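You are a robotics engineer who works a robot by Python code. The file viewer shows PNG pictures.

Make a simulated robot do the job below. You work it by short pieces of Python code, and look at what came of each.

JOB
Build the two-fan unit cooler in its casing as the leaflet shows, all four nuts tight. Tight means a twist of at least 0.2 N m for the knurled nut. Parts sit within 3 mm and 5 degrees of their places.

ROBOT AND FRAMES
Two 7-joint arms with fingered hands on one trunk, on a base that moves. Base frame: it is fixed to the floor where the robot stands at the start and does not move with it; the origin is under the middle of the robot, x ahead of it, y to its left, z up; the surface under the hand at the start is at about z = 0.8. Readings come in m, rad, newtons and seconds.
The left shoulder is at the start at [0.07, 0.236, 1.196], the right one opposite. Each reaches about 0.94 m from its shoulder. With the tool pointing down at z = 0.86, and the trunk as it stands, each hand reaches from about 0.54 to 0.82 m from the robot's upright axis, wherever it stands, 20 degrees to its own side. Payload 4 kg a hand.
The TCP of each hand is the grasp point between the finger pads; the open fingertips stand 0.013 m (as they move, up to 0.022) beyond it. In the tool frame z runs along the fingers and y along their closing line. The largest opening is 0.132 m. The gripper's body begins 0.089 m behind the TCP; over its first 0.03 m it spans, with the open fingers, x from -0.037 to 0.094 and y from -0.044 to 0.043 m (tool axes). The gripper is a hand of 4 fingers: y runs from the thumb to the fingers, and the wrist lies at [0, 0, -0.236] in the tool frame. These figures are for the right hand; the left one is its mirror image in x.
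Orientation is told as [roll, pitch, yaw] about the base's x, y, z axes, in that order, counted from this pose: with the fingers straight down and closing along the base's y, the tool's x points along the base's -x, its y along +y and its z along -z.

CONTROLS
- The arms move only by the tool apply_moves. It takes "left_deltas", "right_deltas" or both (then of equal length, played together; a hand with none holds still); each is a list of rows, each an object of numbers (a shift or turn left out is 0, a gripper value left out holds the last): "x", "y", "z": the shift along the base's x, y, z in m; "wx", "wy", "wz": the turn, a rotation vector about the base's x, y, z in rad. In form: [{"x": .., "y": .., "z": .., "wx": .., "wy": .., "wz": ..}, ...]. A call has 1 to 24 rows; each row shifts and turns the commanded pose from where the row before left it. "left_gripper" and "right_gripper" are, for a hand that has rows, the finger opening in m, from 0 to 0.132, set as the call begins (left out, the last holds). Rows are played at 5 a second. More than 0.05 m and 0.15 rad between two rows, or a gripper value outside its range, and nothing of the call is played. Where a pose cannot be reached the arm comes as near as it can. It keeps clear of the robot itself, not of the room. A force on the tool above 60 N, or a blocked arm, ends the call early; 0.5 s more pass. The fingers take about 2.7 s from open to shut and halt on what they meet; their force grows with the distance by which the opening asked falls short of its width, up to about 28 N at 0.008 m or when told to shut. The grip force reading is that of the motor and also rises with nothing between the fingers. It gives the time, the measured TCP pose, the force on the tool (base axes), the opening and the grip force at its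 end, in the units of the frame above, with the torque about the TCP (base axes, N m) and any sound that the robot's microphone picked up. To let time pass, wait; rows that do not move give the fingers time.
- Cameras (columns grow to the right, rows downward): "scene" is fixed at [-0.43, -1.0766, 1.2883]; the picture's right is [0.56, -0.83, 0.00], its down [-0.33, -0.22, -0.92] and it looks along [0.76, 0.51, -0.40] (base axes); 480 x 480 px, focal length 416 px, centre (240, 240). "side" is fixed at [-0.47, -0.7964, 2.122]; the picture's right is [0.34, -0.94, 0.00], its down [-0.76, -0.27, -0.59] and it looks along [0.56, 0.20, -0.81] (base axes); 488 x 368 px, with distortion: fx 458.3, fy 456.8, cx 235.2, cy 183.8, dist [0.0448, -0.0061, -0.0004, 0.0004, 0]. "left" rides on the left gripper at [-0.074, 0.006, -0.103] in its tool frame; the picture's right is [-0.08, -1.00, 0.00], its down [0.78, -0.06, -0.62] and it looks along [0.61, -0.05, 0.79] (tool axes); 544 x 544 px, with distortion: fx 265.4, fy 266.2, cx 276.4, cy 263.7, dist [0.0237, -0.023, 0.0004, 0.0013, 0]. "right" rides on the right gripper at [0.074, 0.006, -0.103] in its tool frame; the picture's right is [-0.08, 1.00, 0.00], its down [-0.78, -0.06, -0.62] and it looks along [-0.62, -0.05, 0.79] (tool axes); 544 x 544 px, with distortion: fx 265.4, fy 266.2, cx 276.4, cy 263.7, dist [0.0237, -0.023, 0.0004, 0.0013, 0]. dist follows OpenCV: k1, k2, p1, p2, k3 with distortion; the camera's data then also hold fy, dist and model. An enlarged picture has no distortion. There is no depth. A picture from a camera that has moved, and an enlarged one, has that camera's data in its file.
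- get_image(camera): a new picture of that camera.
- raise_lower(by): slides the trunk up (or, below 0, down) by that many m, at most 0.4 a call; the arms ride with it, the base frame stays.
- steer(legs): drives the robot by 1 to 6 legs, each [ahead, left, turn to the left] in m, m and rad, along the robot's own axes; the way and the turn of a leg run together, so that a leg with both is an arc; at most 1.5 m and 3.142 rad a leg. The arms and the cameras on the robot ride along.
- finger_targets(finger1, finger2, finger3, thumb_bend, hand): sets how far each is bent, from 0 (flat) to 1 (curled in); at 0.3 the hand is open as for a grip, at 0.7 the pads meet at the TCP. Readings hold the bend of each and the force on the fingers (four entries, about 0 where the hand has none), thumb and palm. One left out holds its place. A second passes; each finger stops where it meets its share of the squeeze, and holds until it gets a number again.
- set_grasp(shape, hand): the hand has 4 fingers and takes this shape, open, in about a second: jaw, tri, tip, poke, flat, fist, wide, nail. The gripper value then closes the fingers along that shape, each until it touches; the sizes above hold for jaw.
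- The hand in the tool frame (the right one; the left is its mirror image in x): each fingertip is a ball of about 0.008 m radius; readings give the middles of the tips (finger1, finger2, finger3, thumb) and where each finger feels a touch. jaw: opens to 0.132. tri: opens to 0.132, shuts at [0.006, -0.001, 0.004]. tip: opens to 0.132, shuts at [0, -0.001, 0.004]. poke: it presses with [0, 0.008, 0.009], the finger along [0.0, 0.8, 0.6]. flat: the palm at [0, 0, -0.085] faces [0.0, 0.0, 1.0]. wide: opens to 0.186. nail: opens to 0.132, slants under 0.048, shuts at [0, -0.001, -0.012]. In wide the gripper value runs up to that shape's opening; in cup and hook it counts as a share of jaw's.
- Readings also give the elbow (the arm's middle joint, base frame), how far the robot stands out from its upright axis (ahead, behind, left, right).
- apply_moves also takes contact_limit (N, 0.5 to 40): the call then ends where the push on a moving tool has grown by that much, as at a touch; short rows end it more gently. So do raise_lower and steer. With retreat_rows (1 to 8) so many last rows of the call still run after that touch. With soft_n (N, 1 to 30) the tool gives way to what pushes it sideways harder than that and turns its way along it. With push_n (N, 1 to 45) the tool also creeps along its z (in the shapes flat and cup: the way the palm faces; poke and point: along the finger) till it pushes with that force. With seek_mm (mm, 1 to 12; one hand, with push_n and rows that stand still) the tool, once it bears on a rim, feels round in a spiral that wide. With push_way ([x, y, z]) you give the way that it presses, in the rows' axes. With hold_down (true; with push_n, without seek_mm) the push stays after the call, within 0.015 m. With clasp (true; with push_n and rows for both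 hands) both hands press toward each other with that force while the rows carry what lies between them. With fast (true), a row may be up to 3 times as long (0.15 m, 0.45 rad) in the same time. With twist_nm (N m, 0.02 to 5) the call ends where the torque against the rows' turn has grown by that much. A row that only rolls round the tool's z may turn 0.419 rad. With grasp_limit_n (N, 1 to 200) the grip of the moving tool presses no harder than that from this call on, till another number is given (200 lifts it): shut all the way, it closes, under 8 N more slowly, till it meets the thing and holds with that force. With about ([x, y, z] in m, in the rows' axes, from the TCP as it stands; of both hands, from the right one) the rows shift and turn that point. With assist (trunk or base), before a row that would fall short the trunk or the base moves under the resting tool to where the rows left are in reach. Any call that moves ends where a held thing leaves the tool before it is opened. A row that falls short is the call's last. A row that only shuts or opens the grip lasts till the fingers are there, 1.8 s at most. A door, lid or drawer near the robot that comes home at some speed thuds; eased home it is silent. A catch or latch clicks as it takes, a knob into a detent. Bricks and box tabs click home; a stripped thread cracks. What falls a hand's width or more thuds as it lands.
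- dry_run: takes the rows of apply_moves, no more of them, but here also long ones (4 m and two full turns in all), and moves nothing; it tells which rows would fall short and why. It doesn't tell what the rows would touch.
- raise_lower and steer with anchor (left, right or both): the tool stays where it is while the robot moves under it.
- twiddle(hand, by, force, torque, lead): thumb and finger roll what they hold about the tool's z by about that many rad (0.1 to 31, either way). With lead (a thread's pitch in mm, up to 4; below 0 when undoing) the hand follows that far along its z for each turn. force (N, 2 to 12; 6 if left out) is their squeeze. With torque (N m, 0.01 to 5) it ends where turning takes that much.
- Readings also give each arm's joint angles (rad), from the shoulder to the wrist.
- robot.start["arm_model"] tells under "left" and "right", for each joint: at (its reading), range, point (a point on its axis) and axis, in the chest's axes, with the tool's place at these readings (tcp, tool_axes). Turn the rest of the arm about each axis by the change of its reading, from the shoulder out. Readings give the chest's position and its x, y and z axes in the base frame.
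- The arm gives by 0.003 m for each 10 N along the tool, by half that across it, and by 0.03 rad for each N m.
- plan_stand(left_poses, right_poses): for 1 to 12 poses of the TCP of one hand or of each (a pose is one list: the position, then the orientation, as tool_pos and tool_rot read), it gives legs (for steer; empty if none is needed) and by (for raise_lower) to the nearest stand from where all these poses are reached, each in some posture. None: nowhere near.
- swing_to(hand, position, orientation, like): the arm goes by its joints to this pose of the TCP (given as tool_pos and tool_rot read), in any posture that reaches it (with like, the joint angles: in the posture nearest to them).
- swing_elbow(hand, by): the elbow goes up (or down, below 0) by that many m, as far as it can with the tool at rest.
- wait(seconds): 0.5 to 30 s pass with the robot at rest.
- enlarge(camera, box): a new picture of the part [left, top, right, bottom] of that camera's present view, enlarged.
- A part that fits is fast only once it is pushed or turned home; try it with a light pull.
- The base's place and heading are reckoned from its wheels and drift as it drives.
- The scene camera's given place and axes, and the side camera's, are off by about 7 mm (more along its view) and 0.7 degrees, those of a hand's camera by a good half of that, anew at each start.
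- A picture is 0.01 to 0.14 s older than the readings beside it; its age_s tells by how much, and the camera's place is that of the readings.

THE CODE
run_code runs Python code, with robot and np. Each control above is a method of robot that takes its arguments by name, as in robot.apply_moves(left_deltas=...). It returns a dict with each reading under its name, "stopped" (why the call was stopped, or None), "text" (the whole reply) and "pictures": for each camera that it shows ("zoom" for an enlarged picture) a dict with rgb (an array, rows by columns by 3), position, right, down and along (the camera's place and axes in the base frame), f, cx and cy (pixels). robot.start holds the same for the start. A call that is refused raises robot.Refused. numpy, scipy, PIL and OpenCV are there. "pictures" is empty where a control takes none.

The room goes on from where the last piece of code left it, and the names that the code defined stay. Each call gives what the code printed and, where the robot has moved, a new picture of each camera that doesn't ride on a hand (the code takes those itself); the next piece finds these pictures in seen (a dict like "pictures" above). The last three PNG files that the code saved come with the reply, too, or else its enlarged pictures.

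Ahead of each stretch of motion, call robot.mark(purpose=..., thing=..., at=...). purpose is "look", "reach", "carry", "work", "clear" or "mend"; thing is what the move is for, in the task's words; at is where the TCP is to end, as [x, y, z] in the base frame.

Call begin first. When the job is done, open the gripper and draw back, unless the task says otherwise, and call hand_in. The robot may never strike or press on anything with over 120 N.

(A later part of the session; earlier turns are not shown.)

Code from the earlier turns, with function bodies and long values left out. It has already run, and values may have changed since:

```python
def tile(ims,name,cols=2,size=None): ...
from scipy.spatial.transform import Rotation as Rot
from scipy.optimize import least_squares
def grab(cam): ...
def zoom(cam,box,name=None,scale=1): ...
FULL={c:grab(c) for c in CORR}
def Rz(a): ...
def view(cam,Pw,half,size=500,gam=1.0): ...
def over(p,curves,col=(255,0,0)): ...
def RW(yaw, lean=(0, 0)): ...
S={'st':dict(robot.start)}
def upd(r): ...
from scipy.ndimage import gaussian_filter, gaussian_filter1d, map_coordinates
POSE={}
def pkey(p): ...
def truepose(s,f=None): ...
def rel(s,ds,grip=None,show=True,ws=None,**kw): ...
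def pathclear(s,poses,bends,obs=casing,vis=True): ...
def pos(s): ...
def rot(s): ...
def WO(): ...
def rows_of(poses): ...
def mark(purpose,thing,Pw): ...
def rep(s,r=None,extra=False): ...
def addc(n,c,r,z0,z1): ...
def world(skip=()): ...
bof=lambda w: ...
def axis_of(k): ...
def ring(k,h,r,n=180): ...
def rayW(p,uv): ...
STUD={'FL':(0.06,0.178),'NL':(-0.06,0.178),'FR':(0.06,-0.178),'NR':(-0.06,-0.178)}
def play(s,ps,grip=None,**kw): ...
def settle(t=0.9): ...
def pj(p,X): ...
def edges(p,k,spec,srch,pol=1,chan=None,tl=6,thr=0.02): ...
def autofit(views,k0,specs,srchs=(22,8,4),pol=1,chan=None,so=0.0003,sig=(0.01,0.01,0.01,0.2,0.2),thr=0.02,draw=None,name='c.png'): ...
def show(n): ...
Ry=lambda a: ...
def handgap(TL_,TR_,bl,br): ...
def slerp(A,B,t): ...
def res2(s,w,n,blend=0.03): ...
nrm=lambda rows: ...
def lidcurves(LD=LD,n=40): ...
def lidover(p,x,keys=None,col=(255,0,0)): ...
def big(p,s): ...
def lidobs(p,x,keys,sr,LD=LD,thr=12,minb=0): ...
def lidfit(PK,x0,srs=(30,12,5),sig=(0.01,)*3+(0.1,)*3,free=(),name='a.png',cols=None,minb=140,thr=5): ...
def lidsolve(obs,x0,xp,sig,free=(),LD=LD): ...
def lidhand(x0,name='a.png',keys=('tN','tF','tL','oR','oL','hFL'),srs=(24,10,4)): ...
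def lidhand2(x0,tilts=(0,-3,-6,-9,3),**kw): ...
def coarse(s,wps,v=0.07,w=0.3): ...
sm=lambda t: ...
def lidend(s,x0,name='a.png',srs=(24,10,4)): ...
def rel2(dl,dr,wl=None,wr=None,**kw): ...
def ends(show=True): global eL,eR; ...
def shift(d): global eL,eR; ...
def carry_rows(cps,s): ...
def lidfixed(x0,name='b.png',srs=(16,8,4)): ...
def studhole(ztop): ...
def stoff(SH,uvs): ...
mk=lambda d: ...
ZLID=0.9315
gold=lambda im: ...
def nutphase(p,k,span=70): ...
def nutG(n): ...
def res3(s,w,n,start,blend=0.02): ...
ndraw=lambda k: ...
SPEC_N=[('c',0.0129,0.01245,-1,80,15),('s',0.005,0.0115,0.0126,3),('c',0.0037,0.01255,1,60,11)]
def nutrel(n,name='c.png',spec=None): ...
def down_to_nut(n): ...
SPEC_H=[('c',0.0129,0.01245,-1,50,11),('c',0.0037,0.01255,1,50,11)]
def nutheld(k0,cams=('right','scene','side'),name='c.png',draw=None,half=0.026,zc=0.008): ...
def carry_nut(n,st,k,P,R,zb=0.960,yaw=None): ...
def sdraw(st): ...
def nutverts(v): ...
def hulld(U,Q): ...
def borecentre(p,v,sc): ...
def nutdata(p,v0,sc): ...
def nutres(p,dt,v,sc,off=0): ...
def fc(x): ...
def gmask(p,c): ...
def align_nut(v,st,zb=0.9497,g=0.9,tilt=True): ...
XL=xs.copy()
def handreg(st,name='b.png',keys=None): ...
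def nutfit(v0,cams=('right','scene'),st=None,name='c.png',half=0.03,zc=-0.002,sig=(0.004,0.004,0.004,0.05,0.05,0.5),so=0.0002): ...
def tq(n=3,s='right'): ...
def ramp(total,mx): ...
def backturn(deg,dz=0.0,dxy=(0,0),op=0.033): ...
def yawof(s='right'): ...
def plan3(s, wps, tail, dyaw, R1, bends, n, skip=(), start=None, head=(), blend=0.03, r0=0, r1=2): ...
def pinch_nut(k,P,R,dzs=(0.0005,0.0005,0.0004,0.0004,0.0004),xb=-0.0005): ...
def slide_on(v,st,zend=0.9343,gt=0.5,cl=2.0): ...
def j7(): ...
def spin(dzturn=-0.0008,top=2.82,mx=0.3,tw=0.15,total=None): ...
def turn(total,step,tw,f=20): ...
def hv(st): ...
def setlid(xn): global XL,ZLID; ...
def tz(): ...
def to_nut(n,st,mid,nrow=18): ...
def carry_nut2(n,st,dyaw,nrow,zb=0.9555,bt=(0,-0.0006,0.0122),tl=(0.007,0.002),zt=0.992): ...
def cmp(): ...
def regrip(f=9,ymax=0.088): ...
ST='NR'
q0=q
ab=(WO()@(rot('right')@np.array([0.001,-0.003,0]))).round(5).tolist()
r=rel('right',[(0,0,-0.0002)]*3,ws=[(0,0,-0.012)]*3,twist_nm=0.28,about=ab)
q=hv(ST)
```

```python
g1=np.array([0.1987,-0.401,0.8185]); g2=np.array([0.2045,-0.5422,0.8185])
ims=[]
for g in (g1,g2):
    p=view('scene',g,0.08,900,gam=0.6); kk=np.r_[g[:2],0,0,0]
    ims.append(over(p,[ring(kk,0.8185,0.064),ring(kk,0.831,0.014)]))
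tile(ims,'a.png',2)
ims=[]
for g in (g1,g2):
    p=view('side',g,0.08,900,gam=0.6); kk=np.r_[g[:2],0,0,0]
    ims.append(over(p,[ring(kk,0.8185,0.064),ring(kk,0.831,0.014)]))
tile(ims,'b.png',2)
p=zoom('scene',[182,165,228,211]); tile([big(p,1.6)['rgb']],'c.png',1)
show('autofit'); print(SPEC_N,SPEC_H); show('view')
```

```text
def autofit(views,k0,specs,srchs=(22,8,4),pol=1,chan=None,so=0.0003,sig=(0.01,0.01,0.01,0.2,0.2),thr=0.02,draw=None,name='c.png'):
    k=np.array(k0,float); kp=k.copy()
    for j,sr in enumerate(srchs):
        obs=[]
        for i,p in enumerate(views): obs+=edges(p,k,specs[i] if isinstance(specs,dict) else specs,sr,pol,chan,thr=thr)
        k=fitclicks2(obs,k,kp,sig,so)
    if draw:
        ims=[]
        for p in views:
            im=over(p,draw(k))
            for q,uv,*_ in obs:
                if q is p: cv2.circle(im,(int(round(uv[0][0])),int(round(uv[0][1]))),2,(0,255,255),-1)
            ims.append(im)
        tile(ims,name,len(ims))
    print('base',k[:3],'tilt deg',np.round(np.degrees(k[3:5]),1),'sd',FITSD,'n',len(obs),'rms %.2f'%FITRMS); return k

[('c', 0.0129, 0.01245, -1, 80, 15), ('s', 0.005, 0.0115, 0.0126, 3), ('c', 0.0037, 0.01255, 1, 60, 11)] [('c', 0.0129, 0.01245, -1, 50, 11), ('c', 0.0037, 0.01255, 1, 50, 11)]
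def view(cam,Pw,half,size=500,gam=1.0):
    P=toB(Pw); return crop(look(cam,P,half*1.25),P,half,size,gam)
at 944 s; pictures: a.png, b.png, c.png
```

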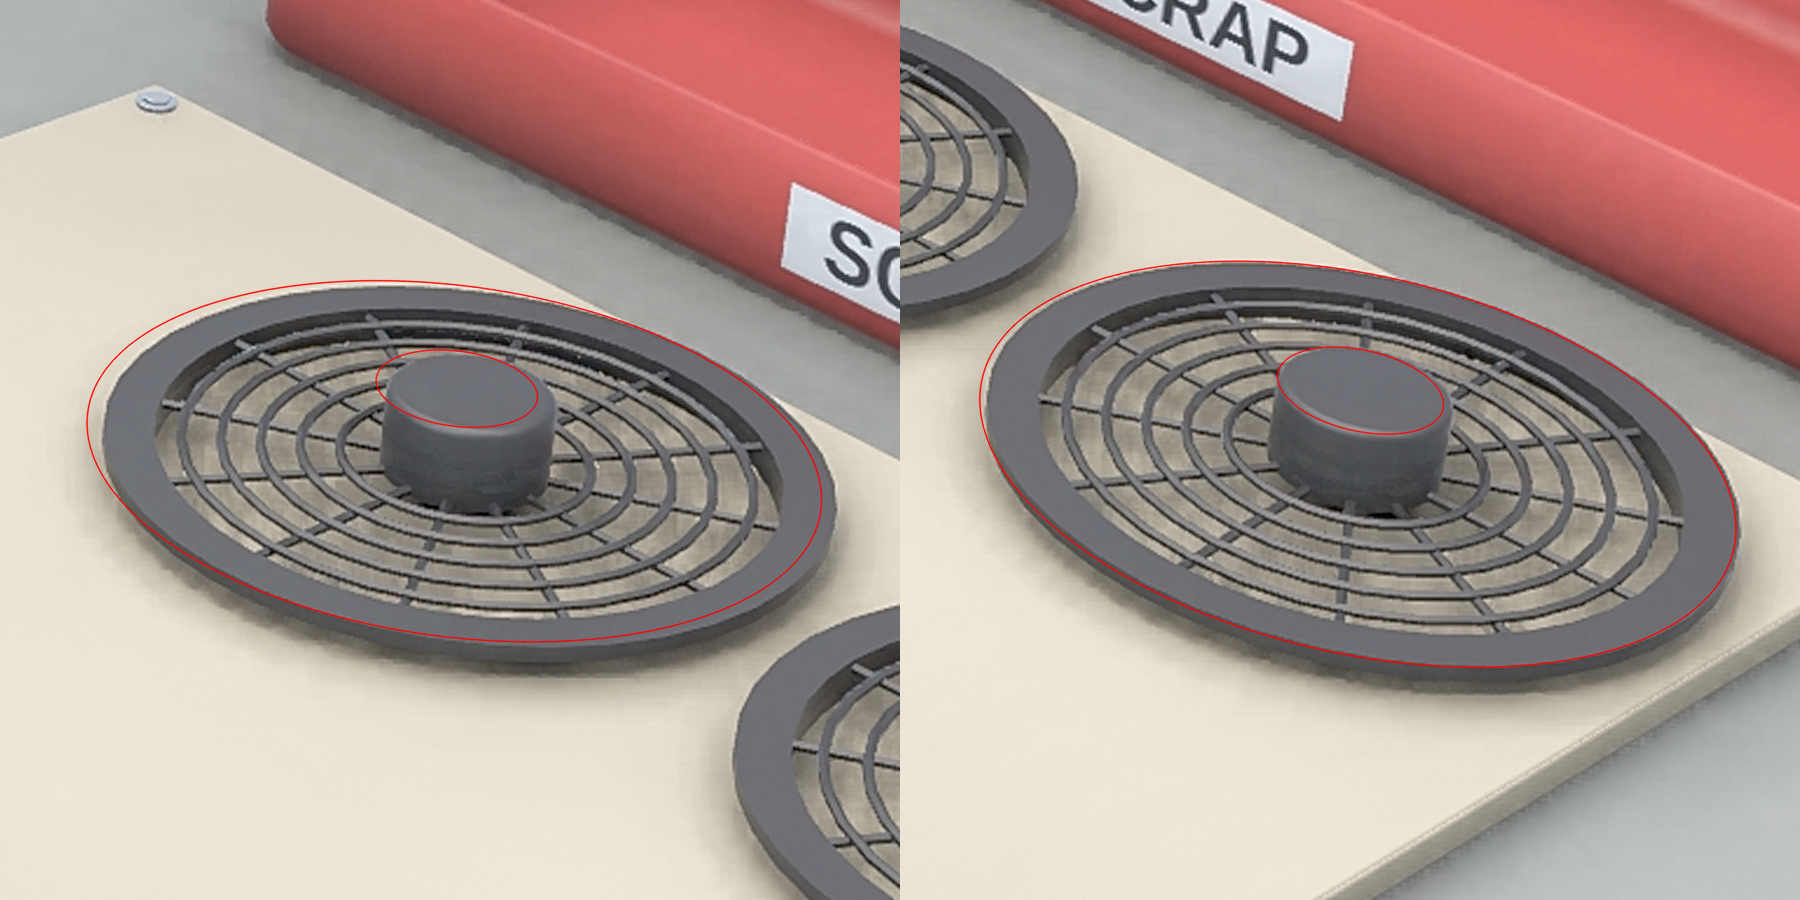

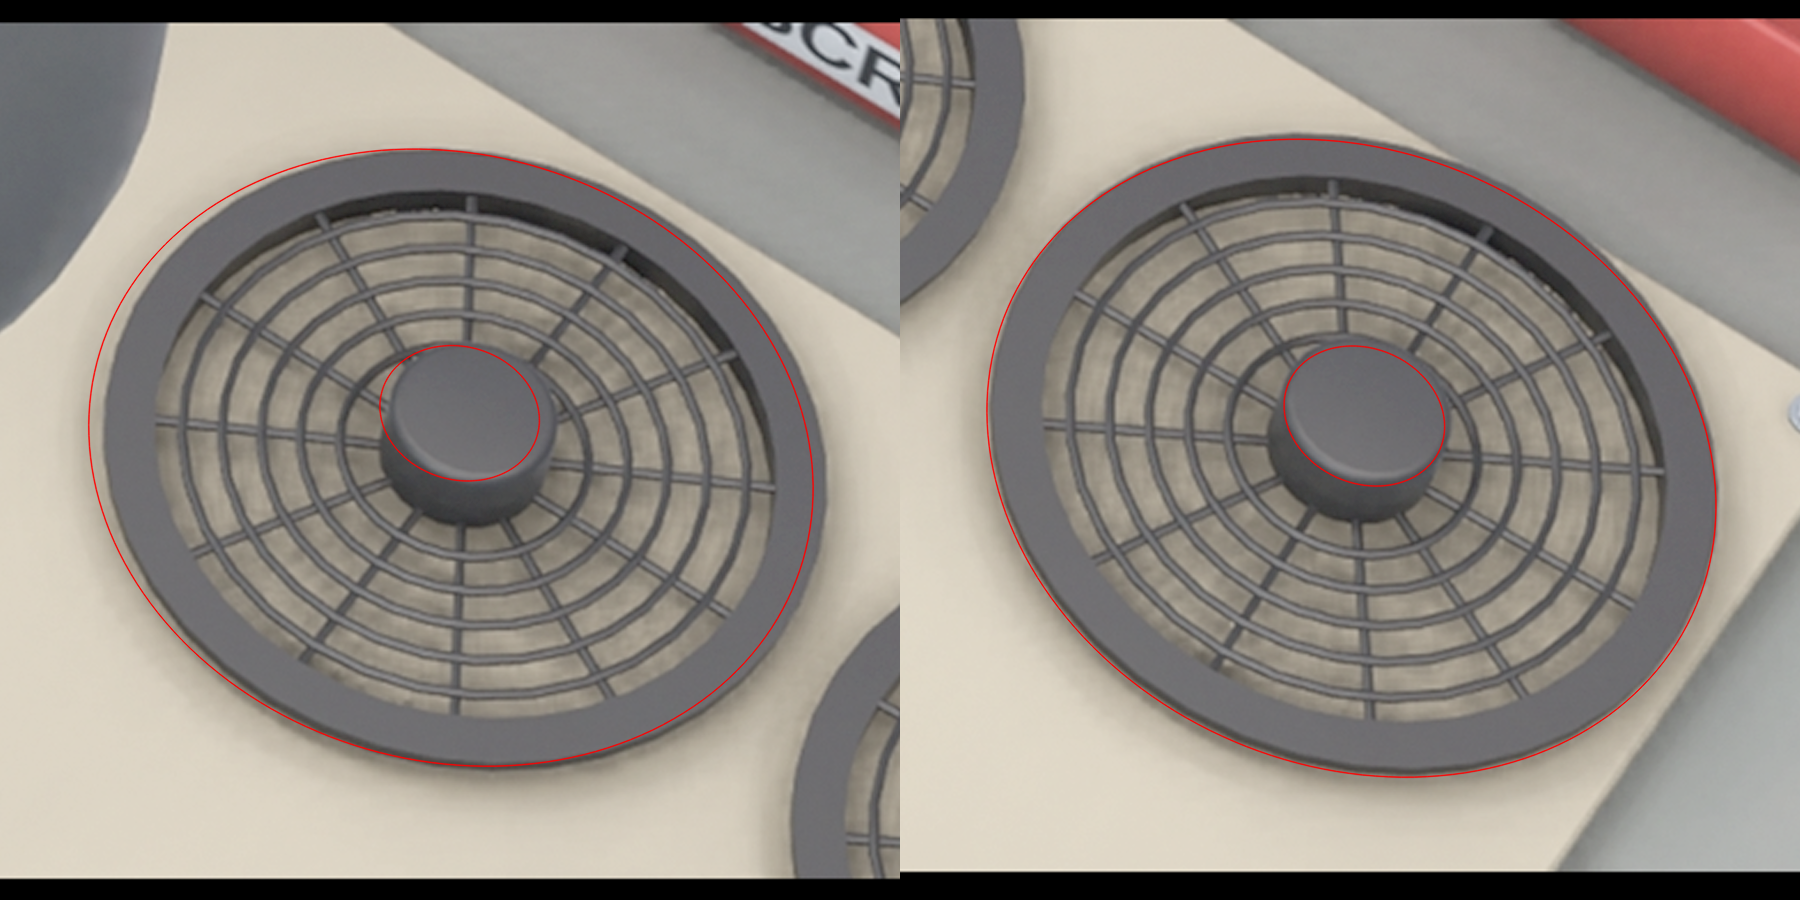

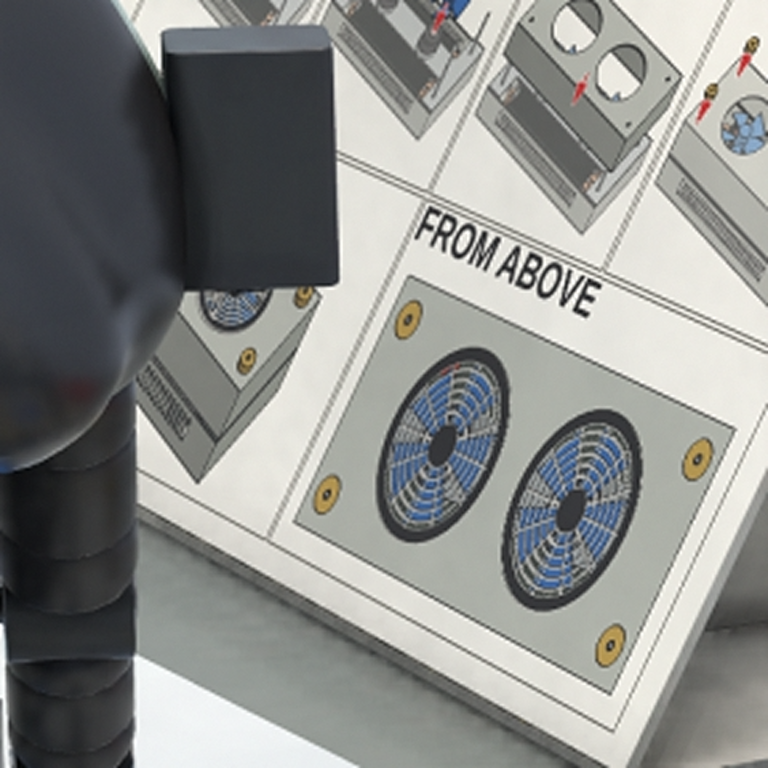

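```python
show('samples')
GM=dict(R=0.0637,t=0.003,Ri=0.0545,rk=0.0148,hk=0.0125)   # origin: the flange's top face
def gspec():
    return [('c',0,GM['R'],-1,75,41),('c',-GM['t'],GM['R'],1,70,41)]
def gdraw(k): return [ring(k,0,GM['R']),ring(k,-GM['t'],GM['R']),ring(k,0,GM['Ri']),ring(k,GM['hk'],GM['rk']-0.001),ring(k,-0.002,GM['rk'])]
G0={'g1':np.array([0.2005,-0.4032,0.8185,0,0]),'g2':np.array([0.2052,-0.5427,0.8185,0,0])}
GV={n:[view(c,G0[n][:3],0.08,900) for c in ('scene','side')] for n in G0}
def gfree(ns):
    obs=[]
    for i,n in enumerate(ns):
        for p in GV[n]: obs+=[(i,)+o for o in edges(p,G0[n],gspec(),10,1)]
    rays=[rayW(o[1],o[2][0]) for o in obs]; O=np.array([r_[0] for r_ in rays]); D=np.array([r_[1] for r_ in rays]); I=np.array([o[0] for o in obs]); low=np.array([o[4]<0 for o in obs])
    def f(x):
        C=x[:4].reshape(2,2)[I]; z=x[4]-low*x[6]; X=O+D*((z-O[:,2])/D[:,2])[:,None]; e=X[:,:2]-C; rho=np.linalg.norm(e,axis=1); e=np.c_[e/rho[:,None],np.zeros(len(e))]
        m=np.cross(np.cross([0,0,1],e),D); m/=np.linalg.norm(m,axis=1)[:,None]; return (rho-x[5])*np.abs((m*e).sum(1))/0.00015
    s=least_squares(f,np.r_[G0[ns[0]][:2],G0[ns[1]][:2],0.8185,GM['R'],GM['t']],loss='soft_l1',x_scale=0.001); print(np.round(s.x,4),len(obs),np.median(np.abs(s.fun))*0.15); return s.x
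for it in range(2):
    x=gfree(['g1','g2']); G0['g1'][:3]=[x[0],x[1],x[4]]; G0['g2'][:3]=[x[2],x[3],x[4]]; GM['R']=x[5]; GM['t']=x[6]
tile([over(p,gdraw(G0['g1'])) for p in GV['g1']],'a.png',2); tile([over(p,gdraw(G0['g2'])) for p in GV['g2']],'b.png',2)
```

```text
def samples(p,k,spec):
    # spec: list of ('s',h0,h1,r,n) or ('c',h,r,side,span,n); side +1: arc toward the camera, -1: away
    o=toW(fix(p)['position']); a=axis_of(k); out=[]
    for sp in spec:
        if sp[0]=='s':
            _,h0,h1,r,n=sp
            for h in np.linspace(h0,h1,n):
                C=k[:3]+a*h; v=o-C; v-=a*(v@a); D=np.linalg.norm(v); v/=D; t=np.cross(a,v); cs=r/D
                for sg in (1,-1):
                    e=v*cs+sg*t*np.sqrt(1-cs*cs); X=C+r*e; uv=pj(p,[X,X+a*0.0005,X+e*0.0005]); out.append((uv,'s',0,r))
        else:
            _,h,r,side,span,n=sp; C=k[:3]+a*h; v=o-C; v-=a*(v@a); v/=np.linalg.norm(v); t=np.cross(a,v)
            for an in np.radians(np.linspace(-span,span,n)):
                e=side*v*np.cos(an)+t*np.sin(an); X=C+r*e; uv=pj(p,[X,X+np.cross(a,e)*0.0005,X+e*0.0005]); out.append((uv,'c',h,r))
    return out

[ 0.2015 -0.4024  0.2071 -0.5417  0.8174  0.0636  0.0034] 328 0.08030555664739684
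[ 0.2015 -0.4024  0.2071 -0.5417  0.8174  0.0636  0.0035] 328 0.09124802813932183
at 944 s; pictures: a.png, b.png
```

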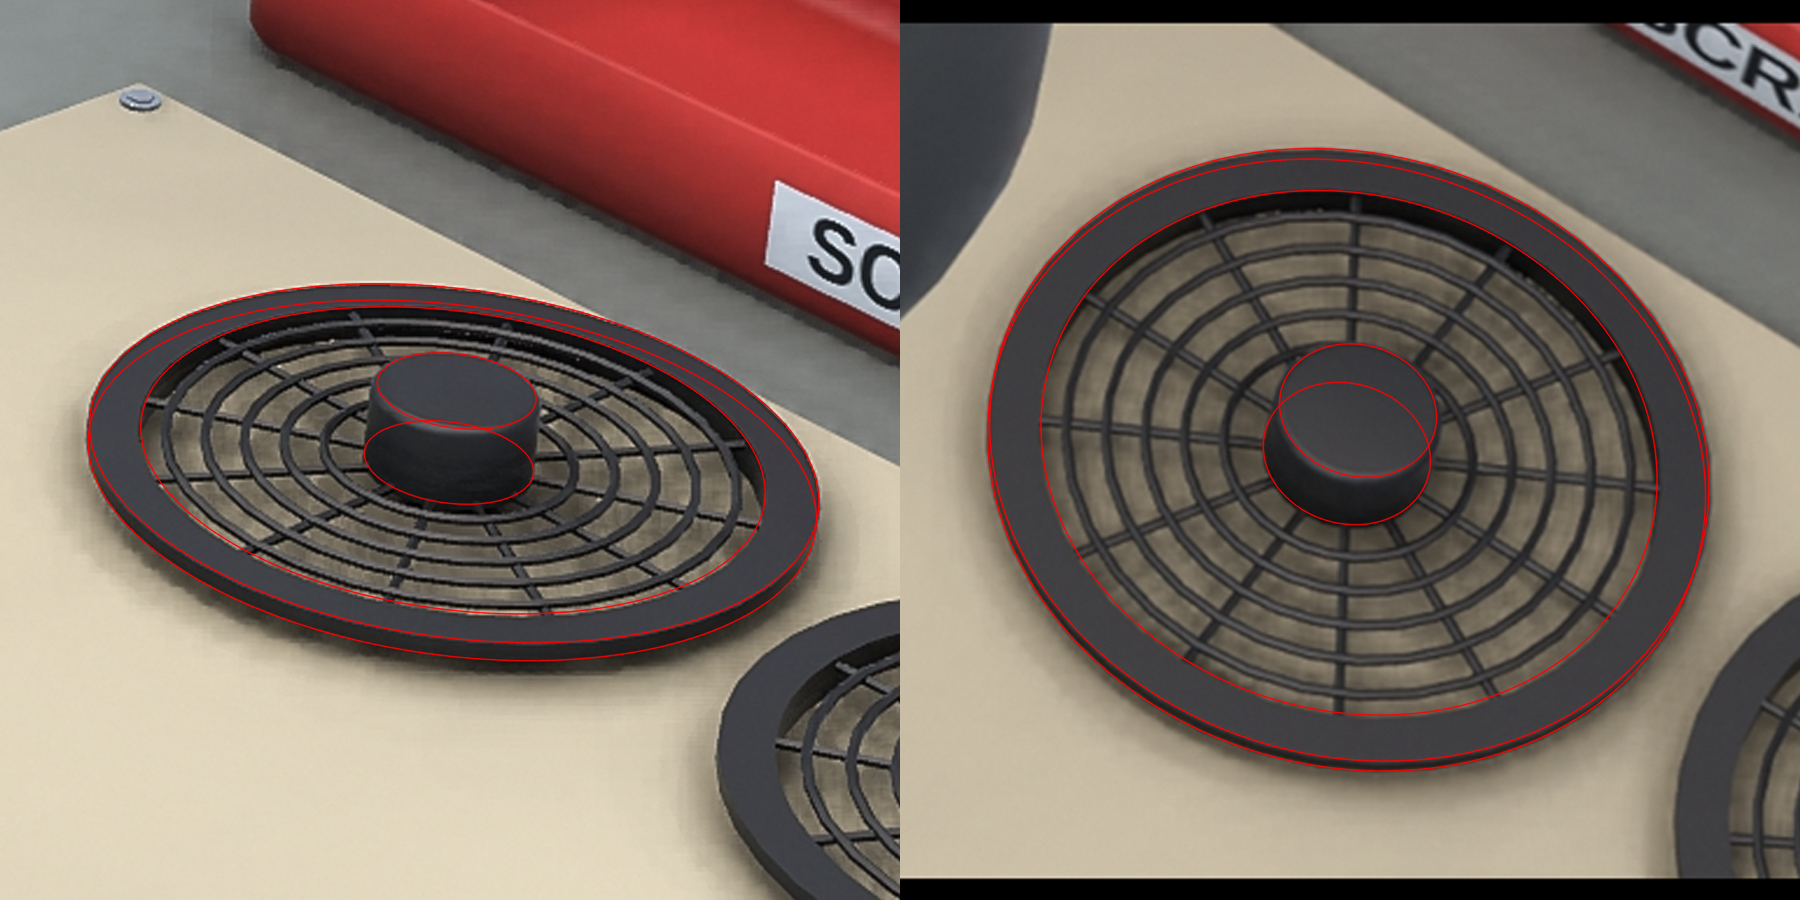

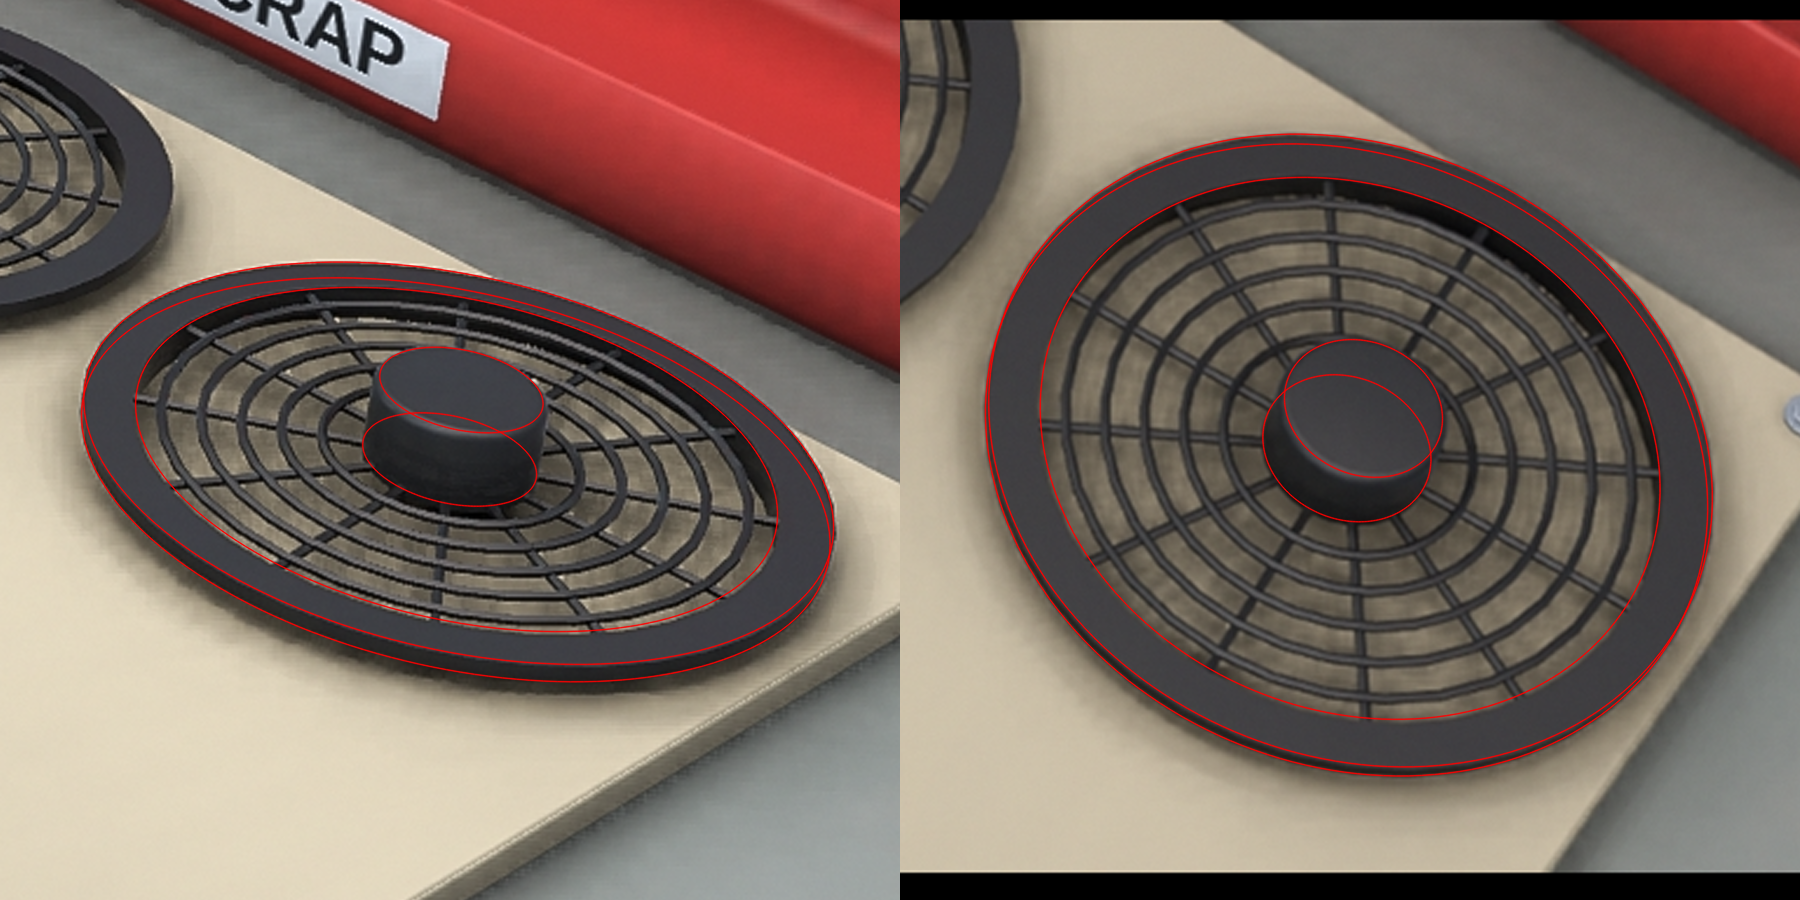

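```python
GM['t']=0.003
def spokes(p,k,rs=(0.0262,0.0325,0.0388,0.045)):
    g=np.asarray(p['rgb'],float).mean(-1); A=np.radians(np.arange(0,360,0.5)); v=0
    for r_ in np.arange(0.024,0.050,0.0005):
        X=np.c_[k[0]+r_*np.cos(A),k[1]+r_*np.sin(A),np.full(len(A),k[2]-0.0015)]; U=pj(p,X); v=v+map_coordinates(g,[U[:,1],U[:,0]],order=1)
    c=np.sum(-v*np.exp(12j*A)); return (np.degrees(np.angle(c))/12+15)%30-15
for n in G0: print(n,G0[n][:3],[round(spokes(p,G0[n]),1) for p in GV[n]]); addc(n,G0[n],0.064,0.811,0.8175); addc(n+'k',G0[n],0.015,0.811,0.8305)
for n in G0:
  for yaw in (90,60):
    for z in (0.95,0.83):
        wps=[(pos('right')+[0,0,0.04],None),(np.r_[G0[n][:2],0.99],RW(yaw)),(np.r_[G0[n][:2],z],None)]
        print(n,yaw,z,robot.dry_run(right_deltas=rows_of(coarse('right',wps)))['text'].split('right fingertips')[0][:330])
```

```text
g1 [ 0.2015 -0.4024  0.8174] [np.float64(0.6), np.float64(1.4)]
g2 [ 0.2071 -0.5417  0.8174] [np.float64(3.8), np.float64(3.6)]
g1 90 0.95 every row is in reach

g1 90 0.83 every row is in reach

g1 60 0.95 every row is in reach

g1 60 0.83 every row is in reach

g2 90 0.95 right hand would fall short: row 4, 5 (row 4: joint 3 at its end (1 is at the shoulder); short by 0.015 m and 0.07 rad; another posture of the arm reaches the last pose; with assist the robot looks for a place from which the rows are in reach)

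g2 90 0.83 right hand would fall short: row 4, 5 (row 4: joint 3 at its end (1 is at the shoulder); short by 0.015 m and 0.07 rad; the last pose is in reach with the trunk moved by -0.1 m; with assist the robot looks for a place from which the rows are in reach)

g2 60 0.95 right hand would fall short: row 3, 4 (row 3: joint 3 at its end (1 is at the shoulder); short by 0.017 m and 0.052 rad; another posture of the arm reaches the last pose; with assist the robot looks for a place from which the rows are in reach)

g2 60 0.83 right hand would fall short: row 3, 4 (row 3: joint 3 at its end (1 is at the shoulder); short by 0.017 m and 0.052 rad; the last pose is in reach with the trunk moved by -0.1 m; with assist the robot looks for a place from which the rows are in reach)
at 944 s; pictures: scene, side
```

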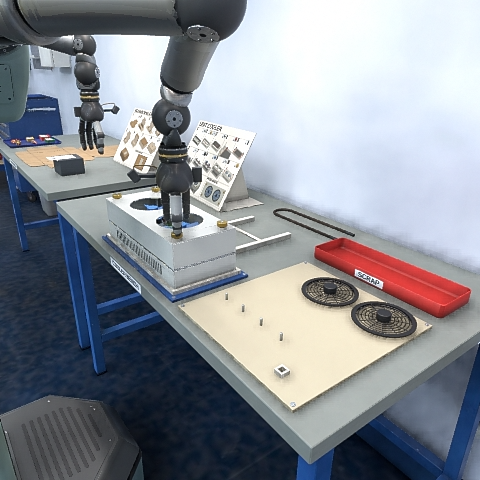

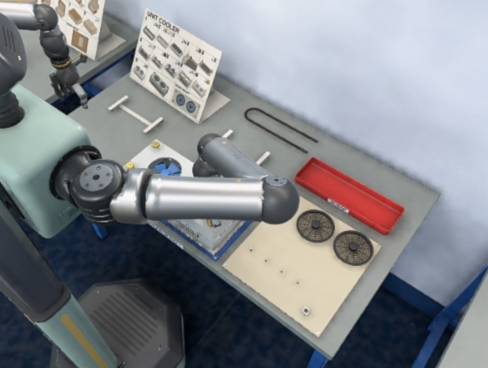

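```python
mark('clear','knurled nut 1',np.r_[STUD['NR'],0.965])
rel('right',[(0,0,0.0008)],grip=0.042); rep('right',extra=True); assert S['st']['right_opening']>0.034
ZGG=0.8305
def to_guard(n,wmid,nrow,skip=(),head=(0.005,0.009),r0=2,yaw=90):
    Rg=RW(yaw); Pg=np.r_[G0[n][:2],ZGG]+Rg@[0.0004,0.001,0]; H=Pg+[0,0,0.022]; tl=[0.009,0.005,0.002]; top=H+[0,0,sum(tl)]; P0=pos('right')
    wps=list(wmid)+[np.r_[top[:2]+0.1*(P0[:2]-top[:2]),0.925],top]; b=[0.02,bof(0.042),0.02,bof(0.042)]
    ps,c_,ok=plan3('right',wps,tl,(yaw-yawof()+180)%360-180,Rg,b,nrow,skip=('board',)+skip,head=head,r0=r0,r1=1)
    c2=pathclear('right',ps[len(head)+1:],b,obs=world(('board',))); c3=pathclear('right',[(Pg+[0,0,0.001],Rg),(Pg,Rg)],[0.26,bof(0.027),0.26,bof(0.027)],obs=world(('board',n,n+'k'))); print(c2[:2],c3[:2])
    return ps,min(c2[0],c3[0]),ok,Pg
P0=pos('right')
ps,c_,ok,Pg=to_guard('g1',[P0+[0.012,-0.012,0.035],np.array([0.10,-0.315,0.985])],15,skip=('studNR','nNR'))
assert ok and c_>0.006
mark('reach','guard 1',Pg)
play('right',ps); settle(); rep('right',extra=True)
def gfit(k0,cams=('right','scene','side'),name='c.png',sig=(0.004,0.004,0.003,0.06,0.06),spec=None,srchs=(24,9,4),half=0.08,so=0.0004):
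    if 'right' in cams: FULL['right']=grab('right'); POSE.pop(pkey(FULL['right']),None)
    PV=[view(c,k0[:3],half*(1.15 if c=='right' else 1),650) for c in cams]
    k=autofit(PV,k0,spec or gspec(),srchs=srchs,pol=1,so=so,sig=sig,draw=gdraw,thr=0.04,name=name)
    return k
k=gfit(G0['g1'],cams=('right',),sig=(0.004,0.004,0.0003,0.003,0.003),so=1e-5); P,R=truepose('right'); print('in tool',np.round(R.T@(k[:3]-P)*1000,2),P)
```

```text
right t=945.6 [-0.0571 -0.1781  0.9509] yaw -28.0 lean (0.0,0.4) F [ 0.1 -0.1  0.2] T [ 0.03 -0.01  0.  ] open 0.0423 grip 0.1 | stop: -
right t=945.6 [-0.0571 -0.1781  0.9509] yaw -28.0 lean (0.0,0.4) F [ 0.1 -0.1  0.2] T [ 0.03 -0.01  0.  ] open 0.0423 grip 0.1 | stop: -
   q [1.63, 1.04, -2.04, 2.33, -1.24, -0.26, 1.74] cz 1.3621 ff [0.0, 0.0, 0.0, 0.1, 0.0, 0.1] tips(mm) [[22.4, 102.7, -12.2], [0.0, 29.4, 6.5], [-23.3, 102.3, -12.5], [-0.3, -31.9, 4.4]]
20 rows; step 0.0294 turn 0.131; clearance (0.0084, 'lid') [-0.057 -0.178  0.953] every row is in reach
(0.0141, 'g1k') (0.0674, 'g2')
right t=950.1 [ 0.2005 -0.4019  0.8504] yaw 90.2 lean (0.6,-0.1) F [ 0.   0.  -0.5] T [-0.01  0.02  0.  ] open 0.0418 grip 0.2 | stop: -
right t=950.1 [ 0.2005 -0.4019  0.8504] yaw 90.2 lean (0.6,-0.1) F [ 0.   0.  -0.5] T [-0.01  0.02  0.  ] open 0.0418 grip 0.2 | stop: -
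   q [1.42, 0.68, -2.19, 0.76, -0.96, 0.4, -1.31] cz 1.3616 ff [0.1, 0.0, 0.1, 0.0, 0.1, 0.0] tips(mm) [[22.7, 103.7, -13.1], [0.6, 28.8, 5.6], [-23.3, 102.3, -12.5], [-0.1, -31.1, 4.1]]
base [ 0.2005 -0.4033  0.8162] tilt deg [-0.   6.9] sd [0.06 0.04 0.19 0.16 0.17] n 62 rms 0.18
in tool [ 2.58 -0.48 35.22] [ 0.2004 -0.4007  0.8515]
at 950 s; pictures: scene, side, c.png
```

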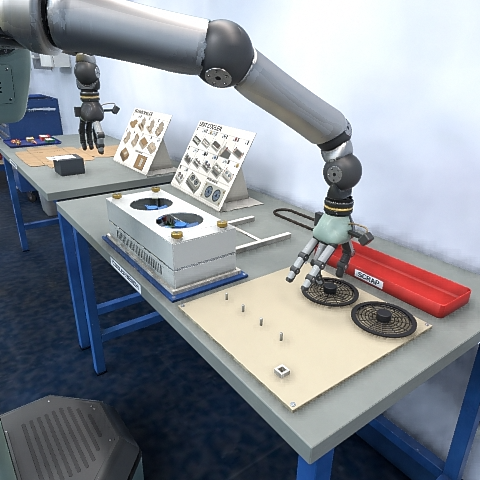

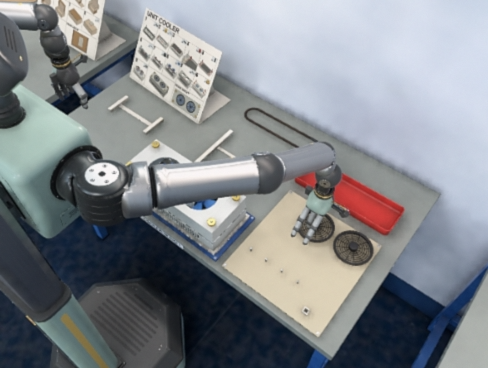

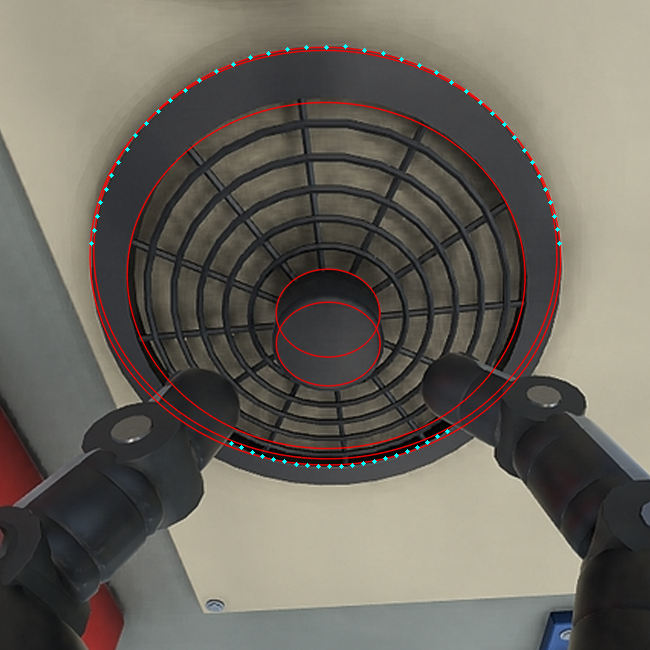

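```python
def grel(n):
    k=gfit(G0[n],cams=('right',),sig=(0.004,0.004,0.001,0.01,0.01),so=1e-5,srchs=(11,6,3)); P,R=truepose('right'); print('in tool',np.round(R.T@(k[:3]-P)*1000,2),P); return k,P,R
k,P,R=grel('g1')
```

```text
base [ 0.2006 -0.4032  0.8196] tilt deg [0.2 1.5] sd [0.06 0.04 0.15 0.14 0.16] n 70 rms 0.08
in tool [ 2.46 -0.51 31.84] [ 0.2004 -0.4007  0.8515]
at 950 s; pictures: c.png
```

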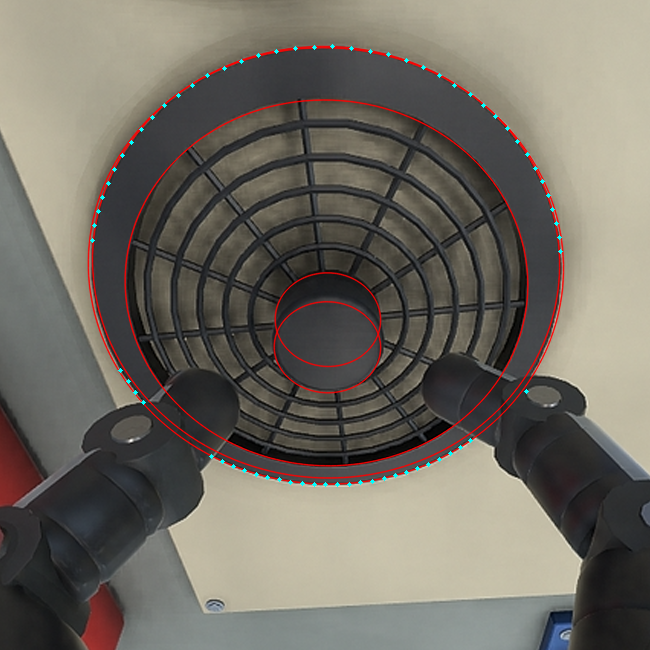

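```python
def hspec(): return [('c',0,GM['R'],-1,178,121)]
def grel(n,k0=None):
    k=gfit(G0[n] if k0 is None else k0,cams=('right',),spec=hspec(),sig=(0.004,0.004,0.001,0.01,0.01),so=1e-5,srchs=(11,6,3)); P,R=truepose('right'); print('in tool',np.round(R.T@(k[:3]-P)*1000,2),P); return k,P,R
k,P,R=grel('g1')
```

```text
base [ 0.2006 -0.4032  0.8181] tilt deg [-0. -0.] sd [0.05 0.03 0.06 0.09 0.08] n 104 rms 0.01
in tool [ 2.47 -0.54 33.32] [ 0.2004 -0.4007  0.8515]
at 950 s; pictures: c.png
```

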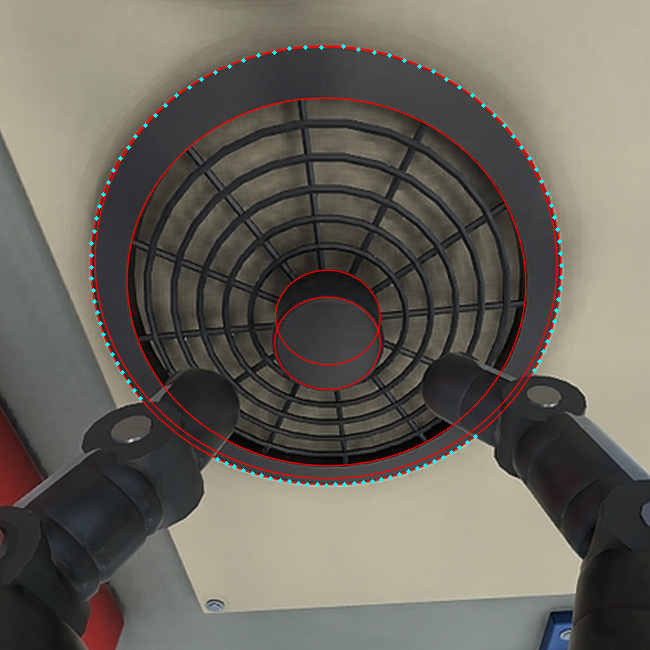

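```python
def down_to_guard(n,k,P,R,zt=0.0135):
    d=k[:3]-R@np.array([-0.0002,-0.001,zt])-P; print(d)
    w=Rot.from_matrix(RW(yawof())@rot('right').T).as_rotvec()*0.8
    fr=np.array([0.22,0.25,0.19,0.13,0.09,0.06,0.035,0.025]); fl=np.array([0.45,0.35,0.2]+[0]*5)
    rel('right',[d*[0,0,1]*a+d*[1,1,0]*b*0.9 for a,b in zip(fr,fl)],ws=[w*b for b in fl],contact_limit=1.8); settle(); rep('right',extra=True)
    return grel(n)
k,P,R=down_to_guard('g1',k,P,R)
```

```text
[-0.0007 -0.0026 -0.0198]
right t=952.6 [ 0.1972 -0.4033  0.8329] yaw 90.5 lean (-0.1,0.1) F [-0.5  0.8 -0.3] T [-0.01  0.02  0.02] open 0.0418 grip 0.0 | stop: -
right t=952.6 [ 0.1972 -0.4033  0.8329] yaw 90.5 lean (-0.1,0.1) F [-0.5  0.8 -0.3] T [-0.01  0.02  0.02] open 0.0418 grip 0.0 | stop: -
   q [1.37, 0.67, -2.19, 0.73, -0.91, 0.4, -1.31] cz 1.3616 ff [0.0, 0.0, 0.0, 0.0, 0.0, 0.1] tips(mm) [[22.7, 103.7, -13.1], [0.6, 28.8, 5.6], [-23.3, 102.3, -12.5], [-0.1, -31.1, 4.1]]
base [ 0.2013 -0.4041  0.8185] tilt deg [-0.1 -0.1] sd [0.05 0.03 0.06 0.08 0.07] n 100 rms 0.00
in tool [-0.03 -2.64 13.96] [ 0.1986 -0.4042  0.8325]
at 953 s; pictures: scene, side, c.png
```

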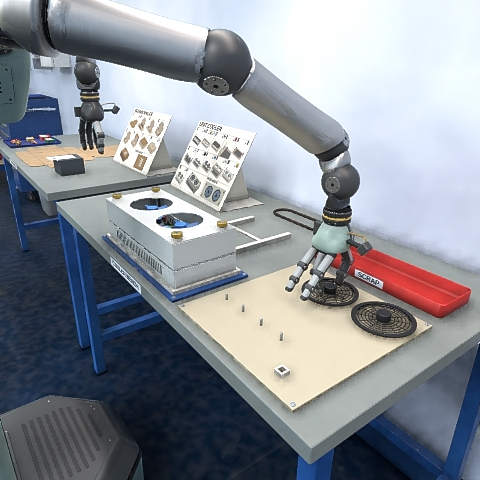

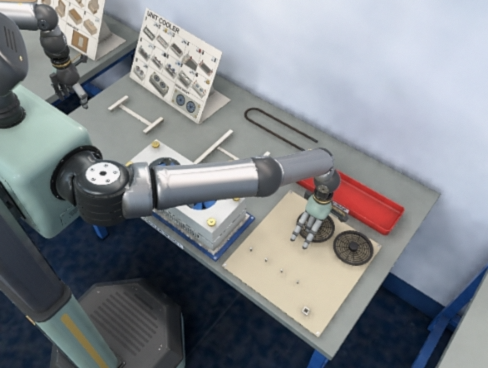

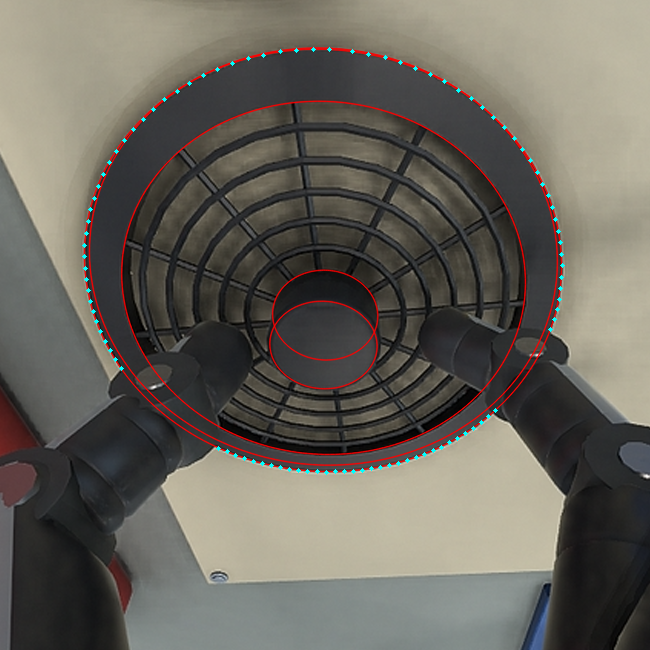

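```python
def pinch_guard(n,k,P,R,zt=0.0122,f=14):
    e=R.T@(k[:3]-P); d=R@np.array([(e[0]+0.0002)*0.8,(e[1]+0.001)*0.8,0]); d[2]=0; h=e[2]-zt; print(d,h)
    rel('right',[d*0.6+[0,0,-h*0.3],d*0.4+[0,0,-h*0.3],(0,0,-h*0.25),(0,0,-h*0.15),(0,0,0)],contact_limit=1.8,grip=0.038); rep('right',extra=True)
    rel('right',[(0,0,0)],grip=0.0,grasp_limit_n=f); upd(robot.wait(seconds=0.6)); rep('right',extra=True)
    return grel(n)
k,P,R=pinch_guard('g1',k,P,R)
p=view('scene',G0['g1'][:3]+[0,0,0.006],0.035,800); tile([p['rgb']],'a.png',1)
```

```text
[ 0.0013 -0.0001  0.    ] 0.0017628539058530002
right t=953.7 [ 0.1993 -0.4044  0.8301] yaw 90.5 lean (-0.1,0.1) F [-0.3  0.3  0.9] T [-0.01 -0.    0.  ] open 0.0369 grip 0.1 | stop: -
right t=953.7 [ 0.1993 -0.4044  0.8301] yaw 90.5 lean (-0.1,0.1) F [-0.3  0.3  0.9] T [-0.01 -0.    0.  ] open 0.0369 grip 0.1 | stop: -
   q [1.37, 0.66, -2.19, 0.71, -0.91, 0.41, -1.31] cz 1.3616 ff [0.0, 0.0, 0.1, 0.0, 0.0, 0.0] tips(mm) [[22.9, 100.6, -10.4], [0.2, 26.7, 4.6], [-23.3, 102.3, -12.5], [0.5, -29.1, 4.2]]
right t=955.2 [ 0.1995 -0.4043  0.83  ] yaw 90.5 lean (-0.1,0.1) F [0.1 0.1 0.1] T [-0.01  0.02 -0.02] open 0.0253 grip 14.2 | stop: -
right t=955.8 [ 0.1994 -0.4044  0.83  ] yaw 90.5 lean (-0.1,0.1) F [-0.6 -0.4  0.9] T [ 0.02 -0.02  0.05] open 0.0253 grip 13.9 | stop: -
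   q [1.37, 0.66, -2.19, 0.71, -0.91, 0.41, -1.31] cz 1.3616 ff [0.1, 12.5, 0.1, 0.0, 12.7, 0.1] tips(mm) [[22.1, 82.2, 1.9], [-0.6, 19.5, 4.6], [-22.5, 83.9, 1.2], [0.2, -21.7, 3.6]]
   meanF [ 0.1  0.2 -0.1]   touch [None, [1.2, 13.9, 5.0], None, [0.0, -15.0, 3.0]]
base [ 0.2007 -0.4037  0.818 ] tilt deg [-0.3  0.1] sd [0.05 0.03 0.05 0.08 0.07] n 103 rms 0.00
in tool [-0.1  -0.2  12.08] [ 0.2005 -0.4038  0.8301]
at 956 s; pictures: scene, side, c.png, a.png
```

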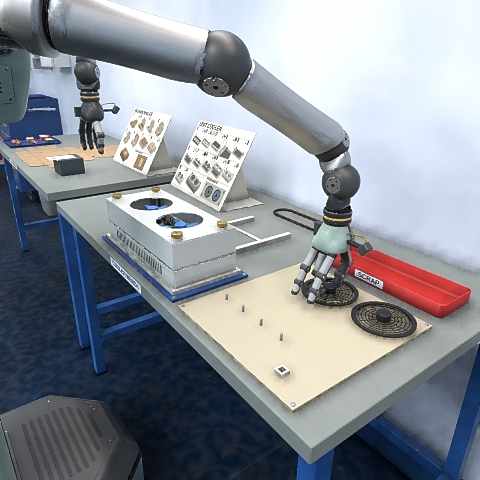

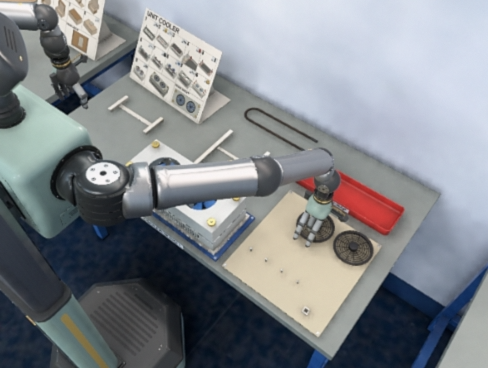

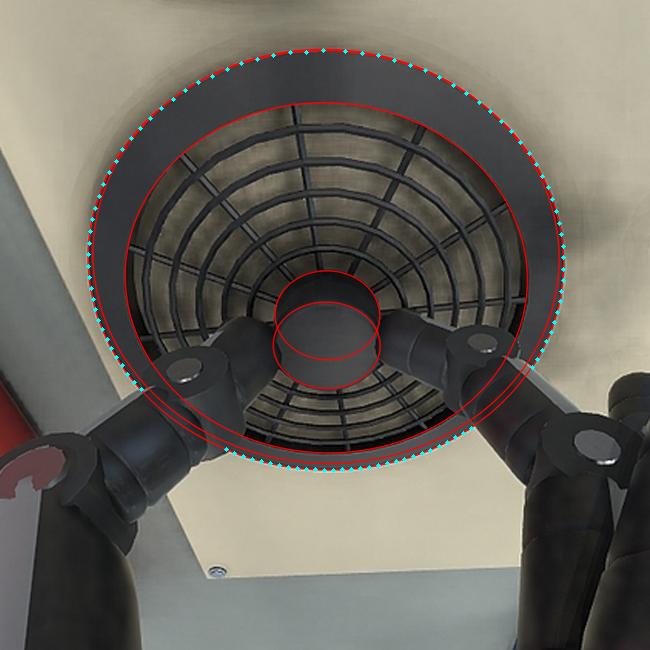

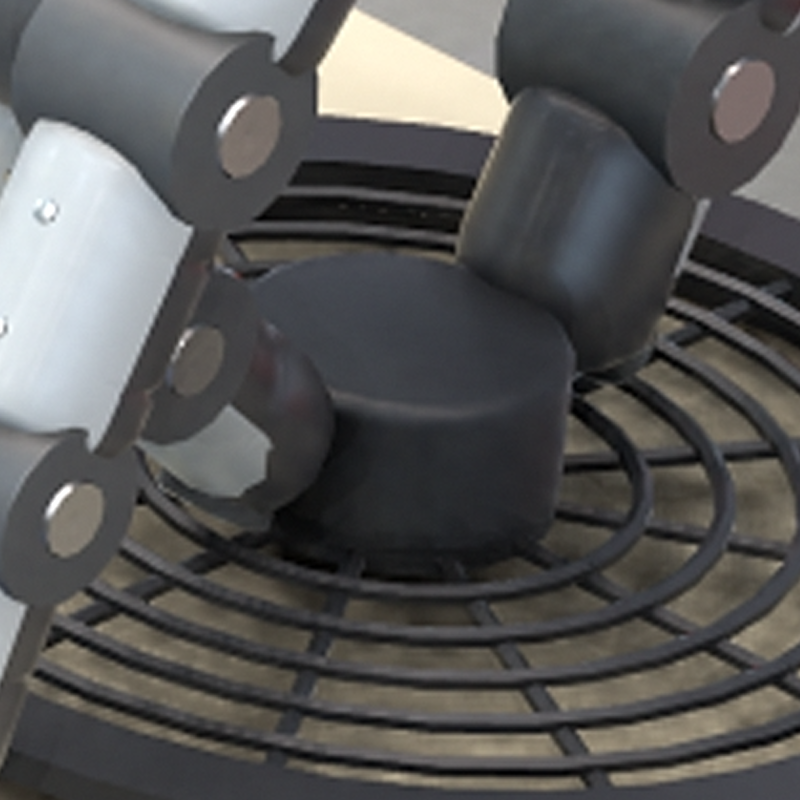

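```python
TG={'L':np.r_[XL[:2]+Rz(XL[5])[:2,:2]@[0,0.08],ZLID+0.003],'R':np.r_[XL[:2]+Rz(XL[5])[:2,:2]@[0,-0.08],ZLID+0.003]}; print(TG)
mark('carry','guard 1 into the left opening',TG['L']+[0,0,0.0125])
rel('right',[(0,0,0.002),(0,0,0.004),(0,0,0.005),(0,0,0.004)]); settle(); upd(robot.wait(seconds=0.5)); rep('right',extra=True)
k=gfit(k+[0,0,0.015,0,0],cams=('right',),spec=hspec(),sig=(0.004,0.004,0.004,0.05,0.05),so=1e-5,srchs=(11,6,3)); P,R=truepose('right'); print('in tool',np.round(R.T@(k[:3]-P)*1000,2),np.round(np.degrees(R.T@axis_of(k)),1))
p=view('scene',k[:3],0.08,900); tile([over(p,gdraw(k))],'a.png',1)
```

```text
{'L': array([-0.0011,  0.0817,  0.9341]), 'R': array([-0.0004, -0.0783,  0.9341])}
right t=957.1 [ 0.2003 -0.4034  0.8461] yaw 90.5 lean (-0.1,0.1) F [ 0.4 -0.2  0.2] T [0.03 0.   0.01] open 0.0253 grip 14.1 | stop: -
right t=957.6 [ 0.2004 -0.4038  0.8459] yaw 90.5 lean (-0.1,0.1) F [-0.4 -0.4  0.3] T [ 0.01  0.01 -0.01] open 0.0253 grip 14.0 | stop: -
   q [1.41, 0.68, -2.18, 0.76, -0.94, 0.39, -1.31] cz 1.3616 ff [0.0, 12.6, 0.0, 0.0, 12.6, 0.0] tips(mm) [[22.6, 78.0, 3.8], [-0.6, 19.5, 4.6], [-22.8, 77.0, 3.2], [0.2, -21.7, 3.6]]
   meanF [ 0.1 -0.2 -0.3]   touch [None, [1.0, 13.9, 5.4], None, [0.5, -14.9, 2.6]]
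base [ 0.2006 -0.4041  0.8337] tilt deg [-0.2  0. ] sd [0.05 0.03 0.06 0.08 0.07] n 103 rms 0.01
in tool [-0.12 -0.19 12.12] [  0.1   0.3 -57.3]
at 958 s; pictures: scene, side, c.png, a.png
```

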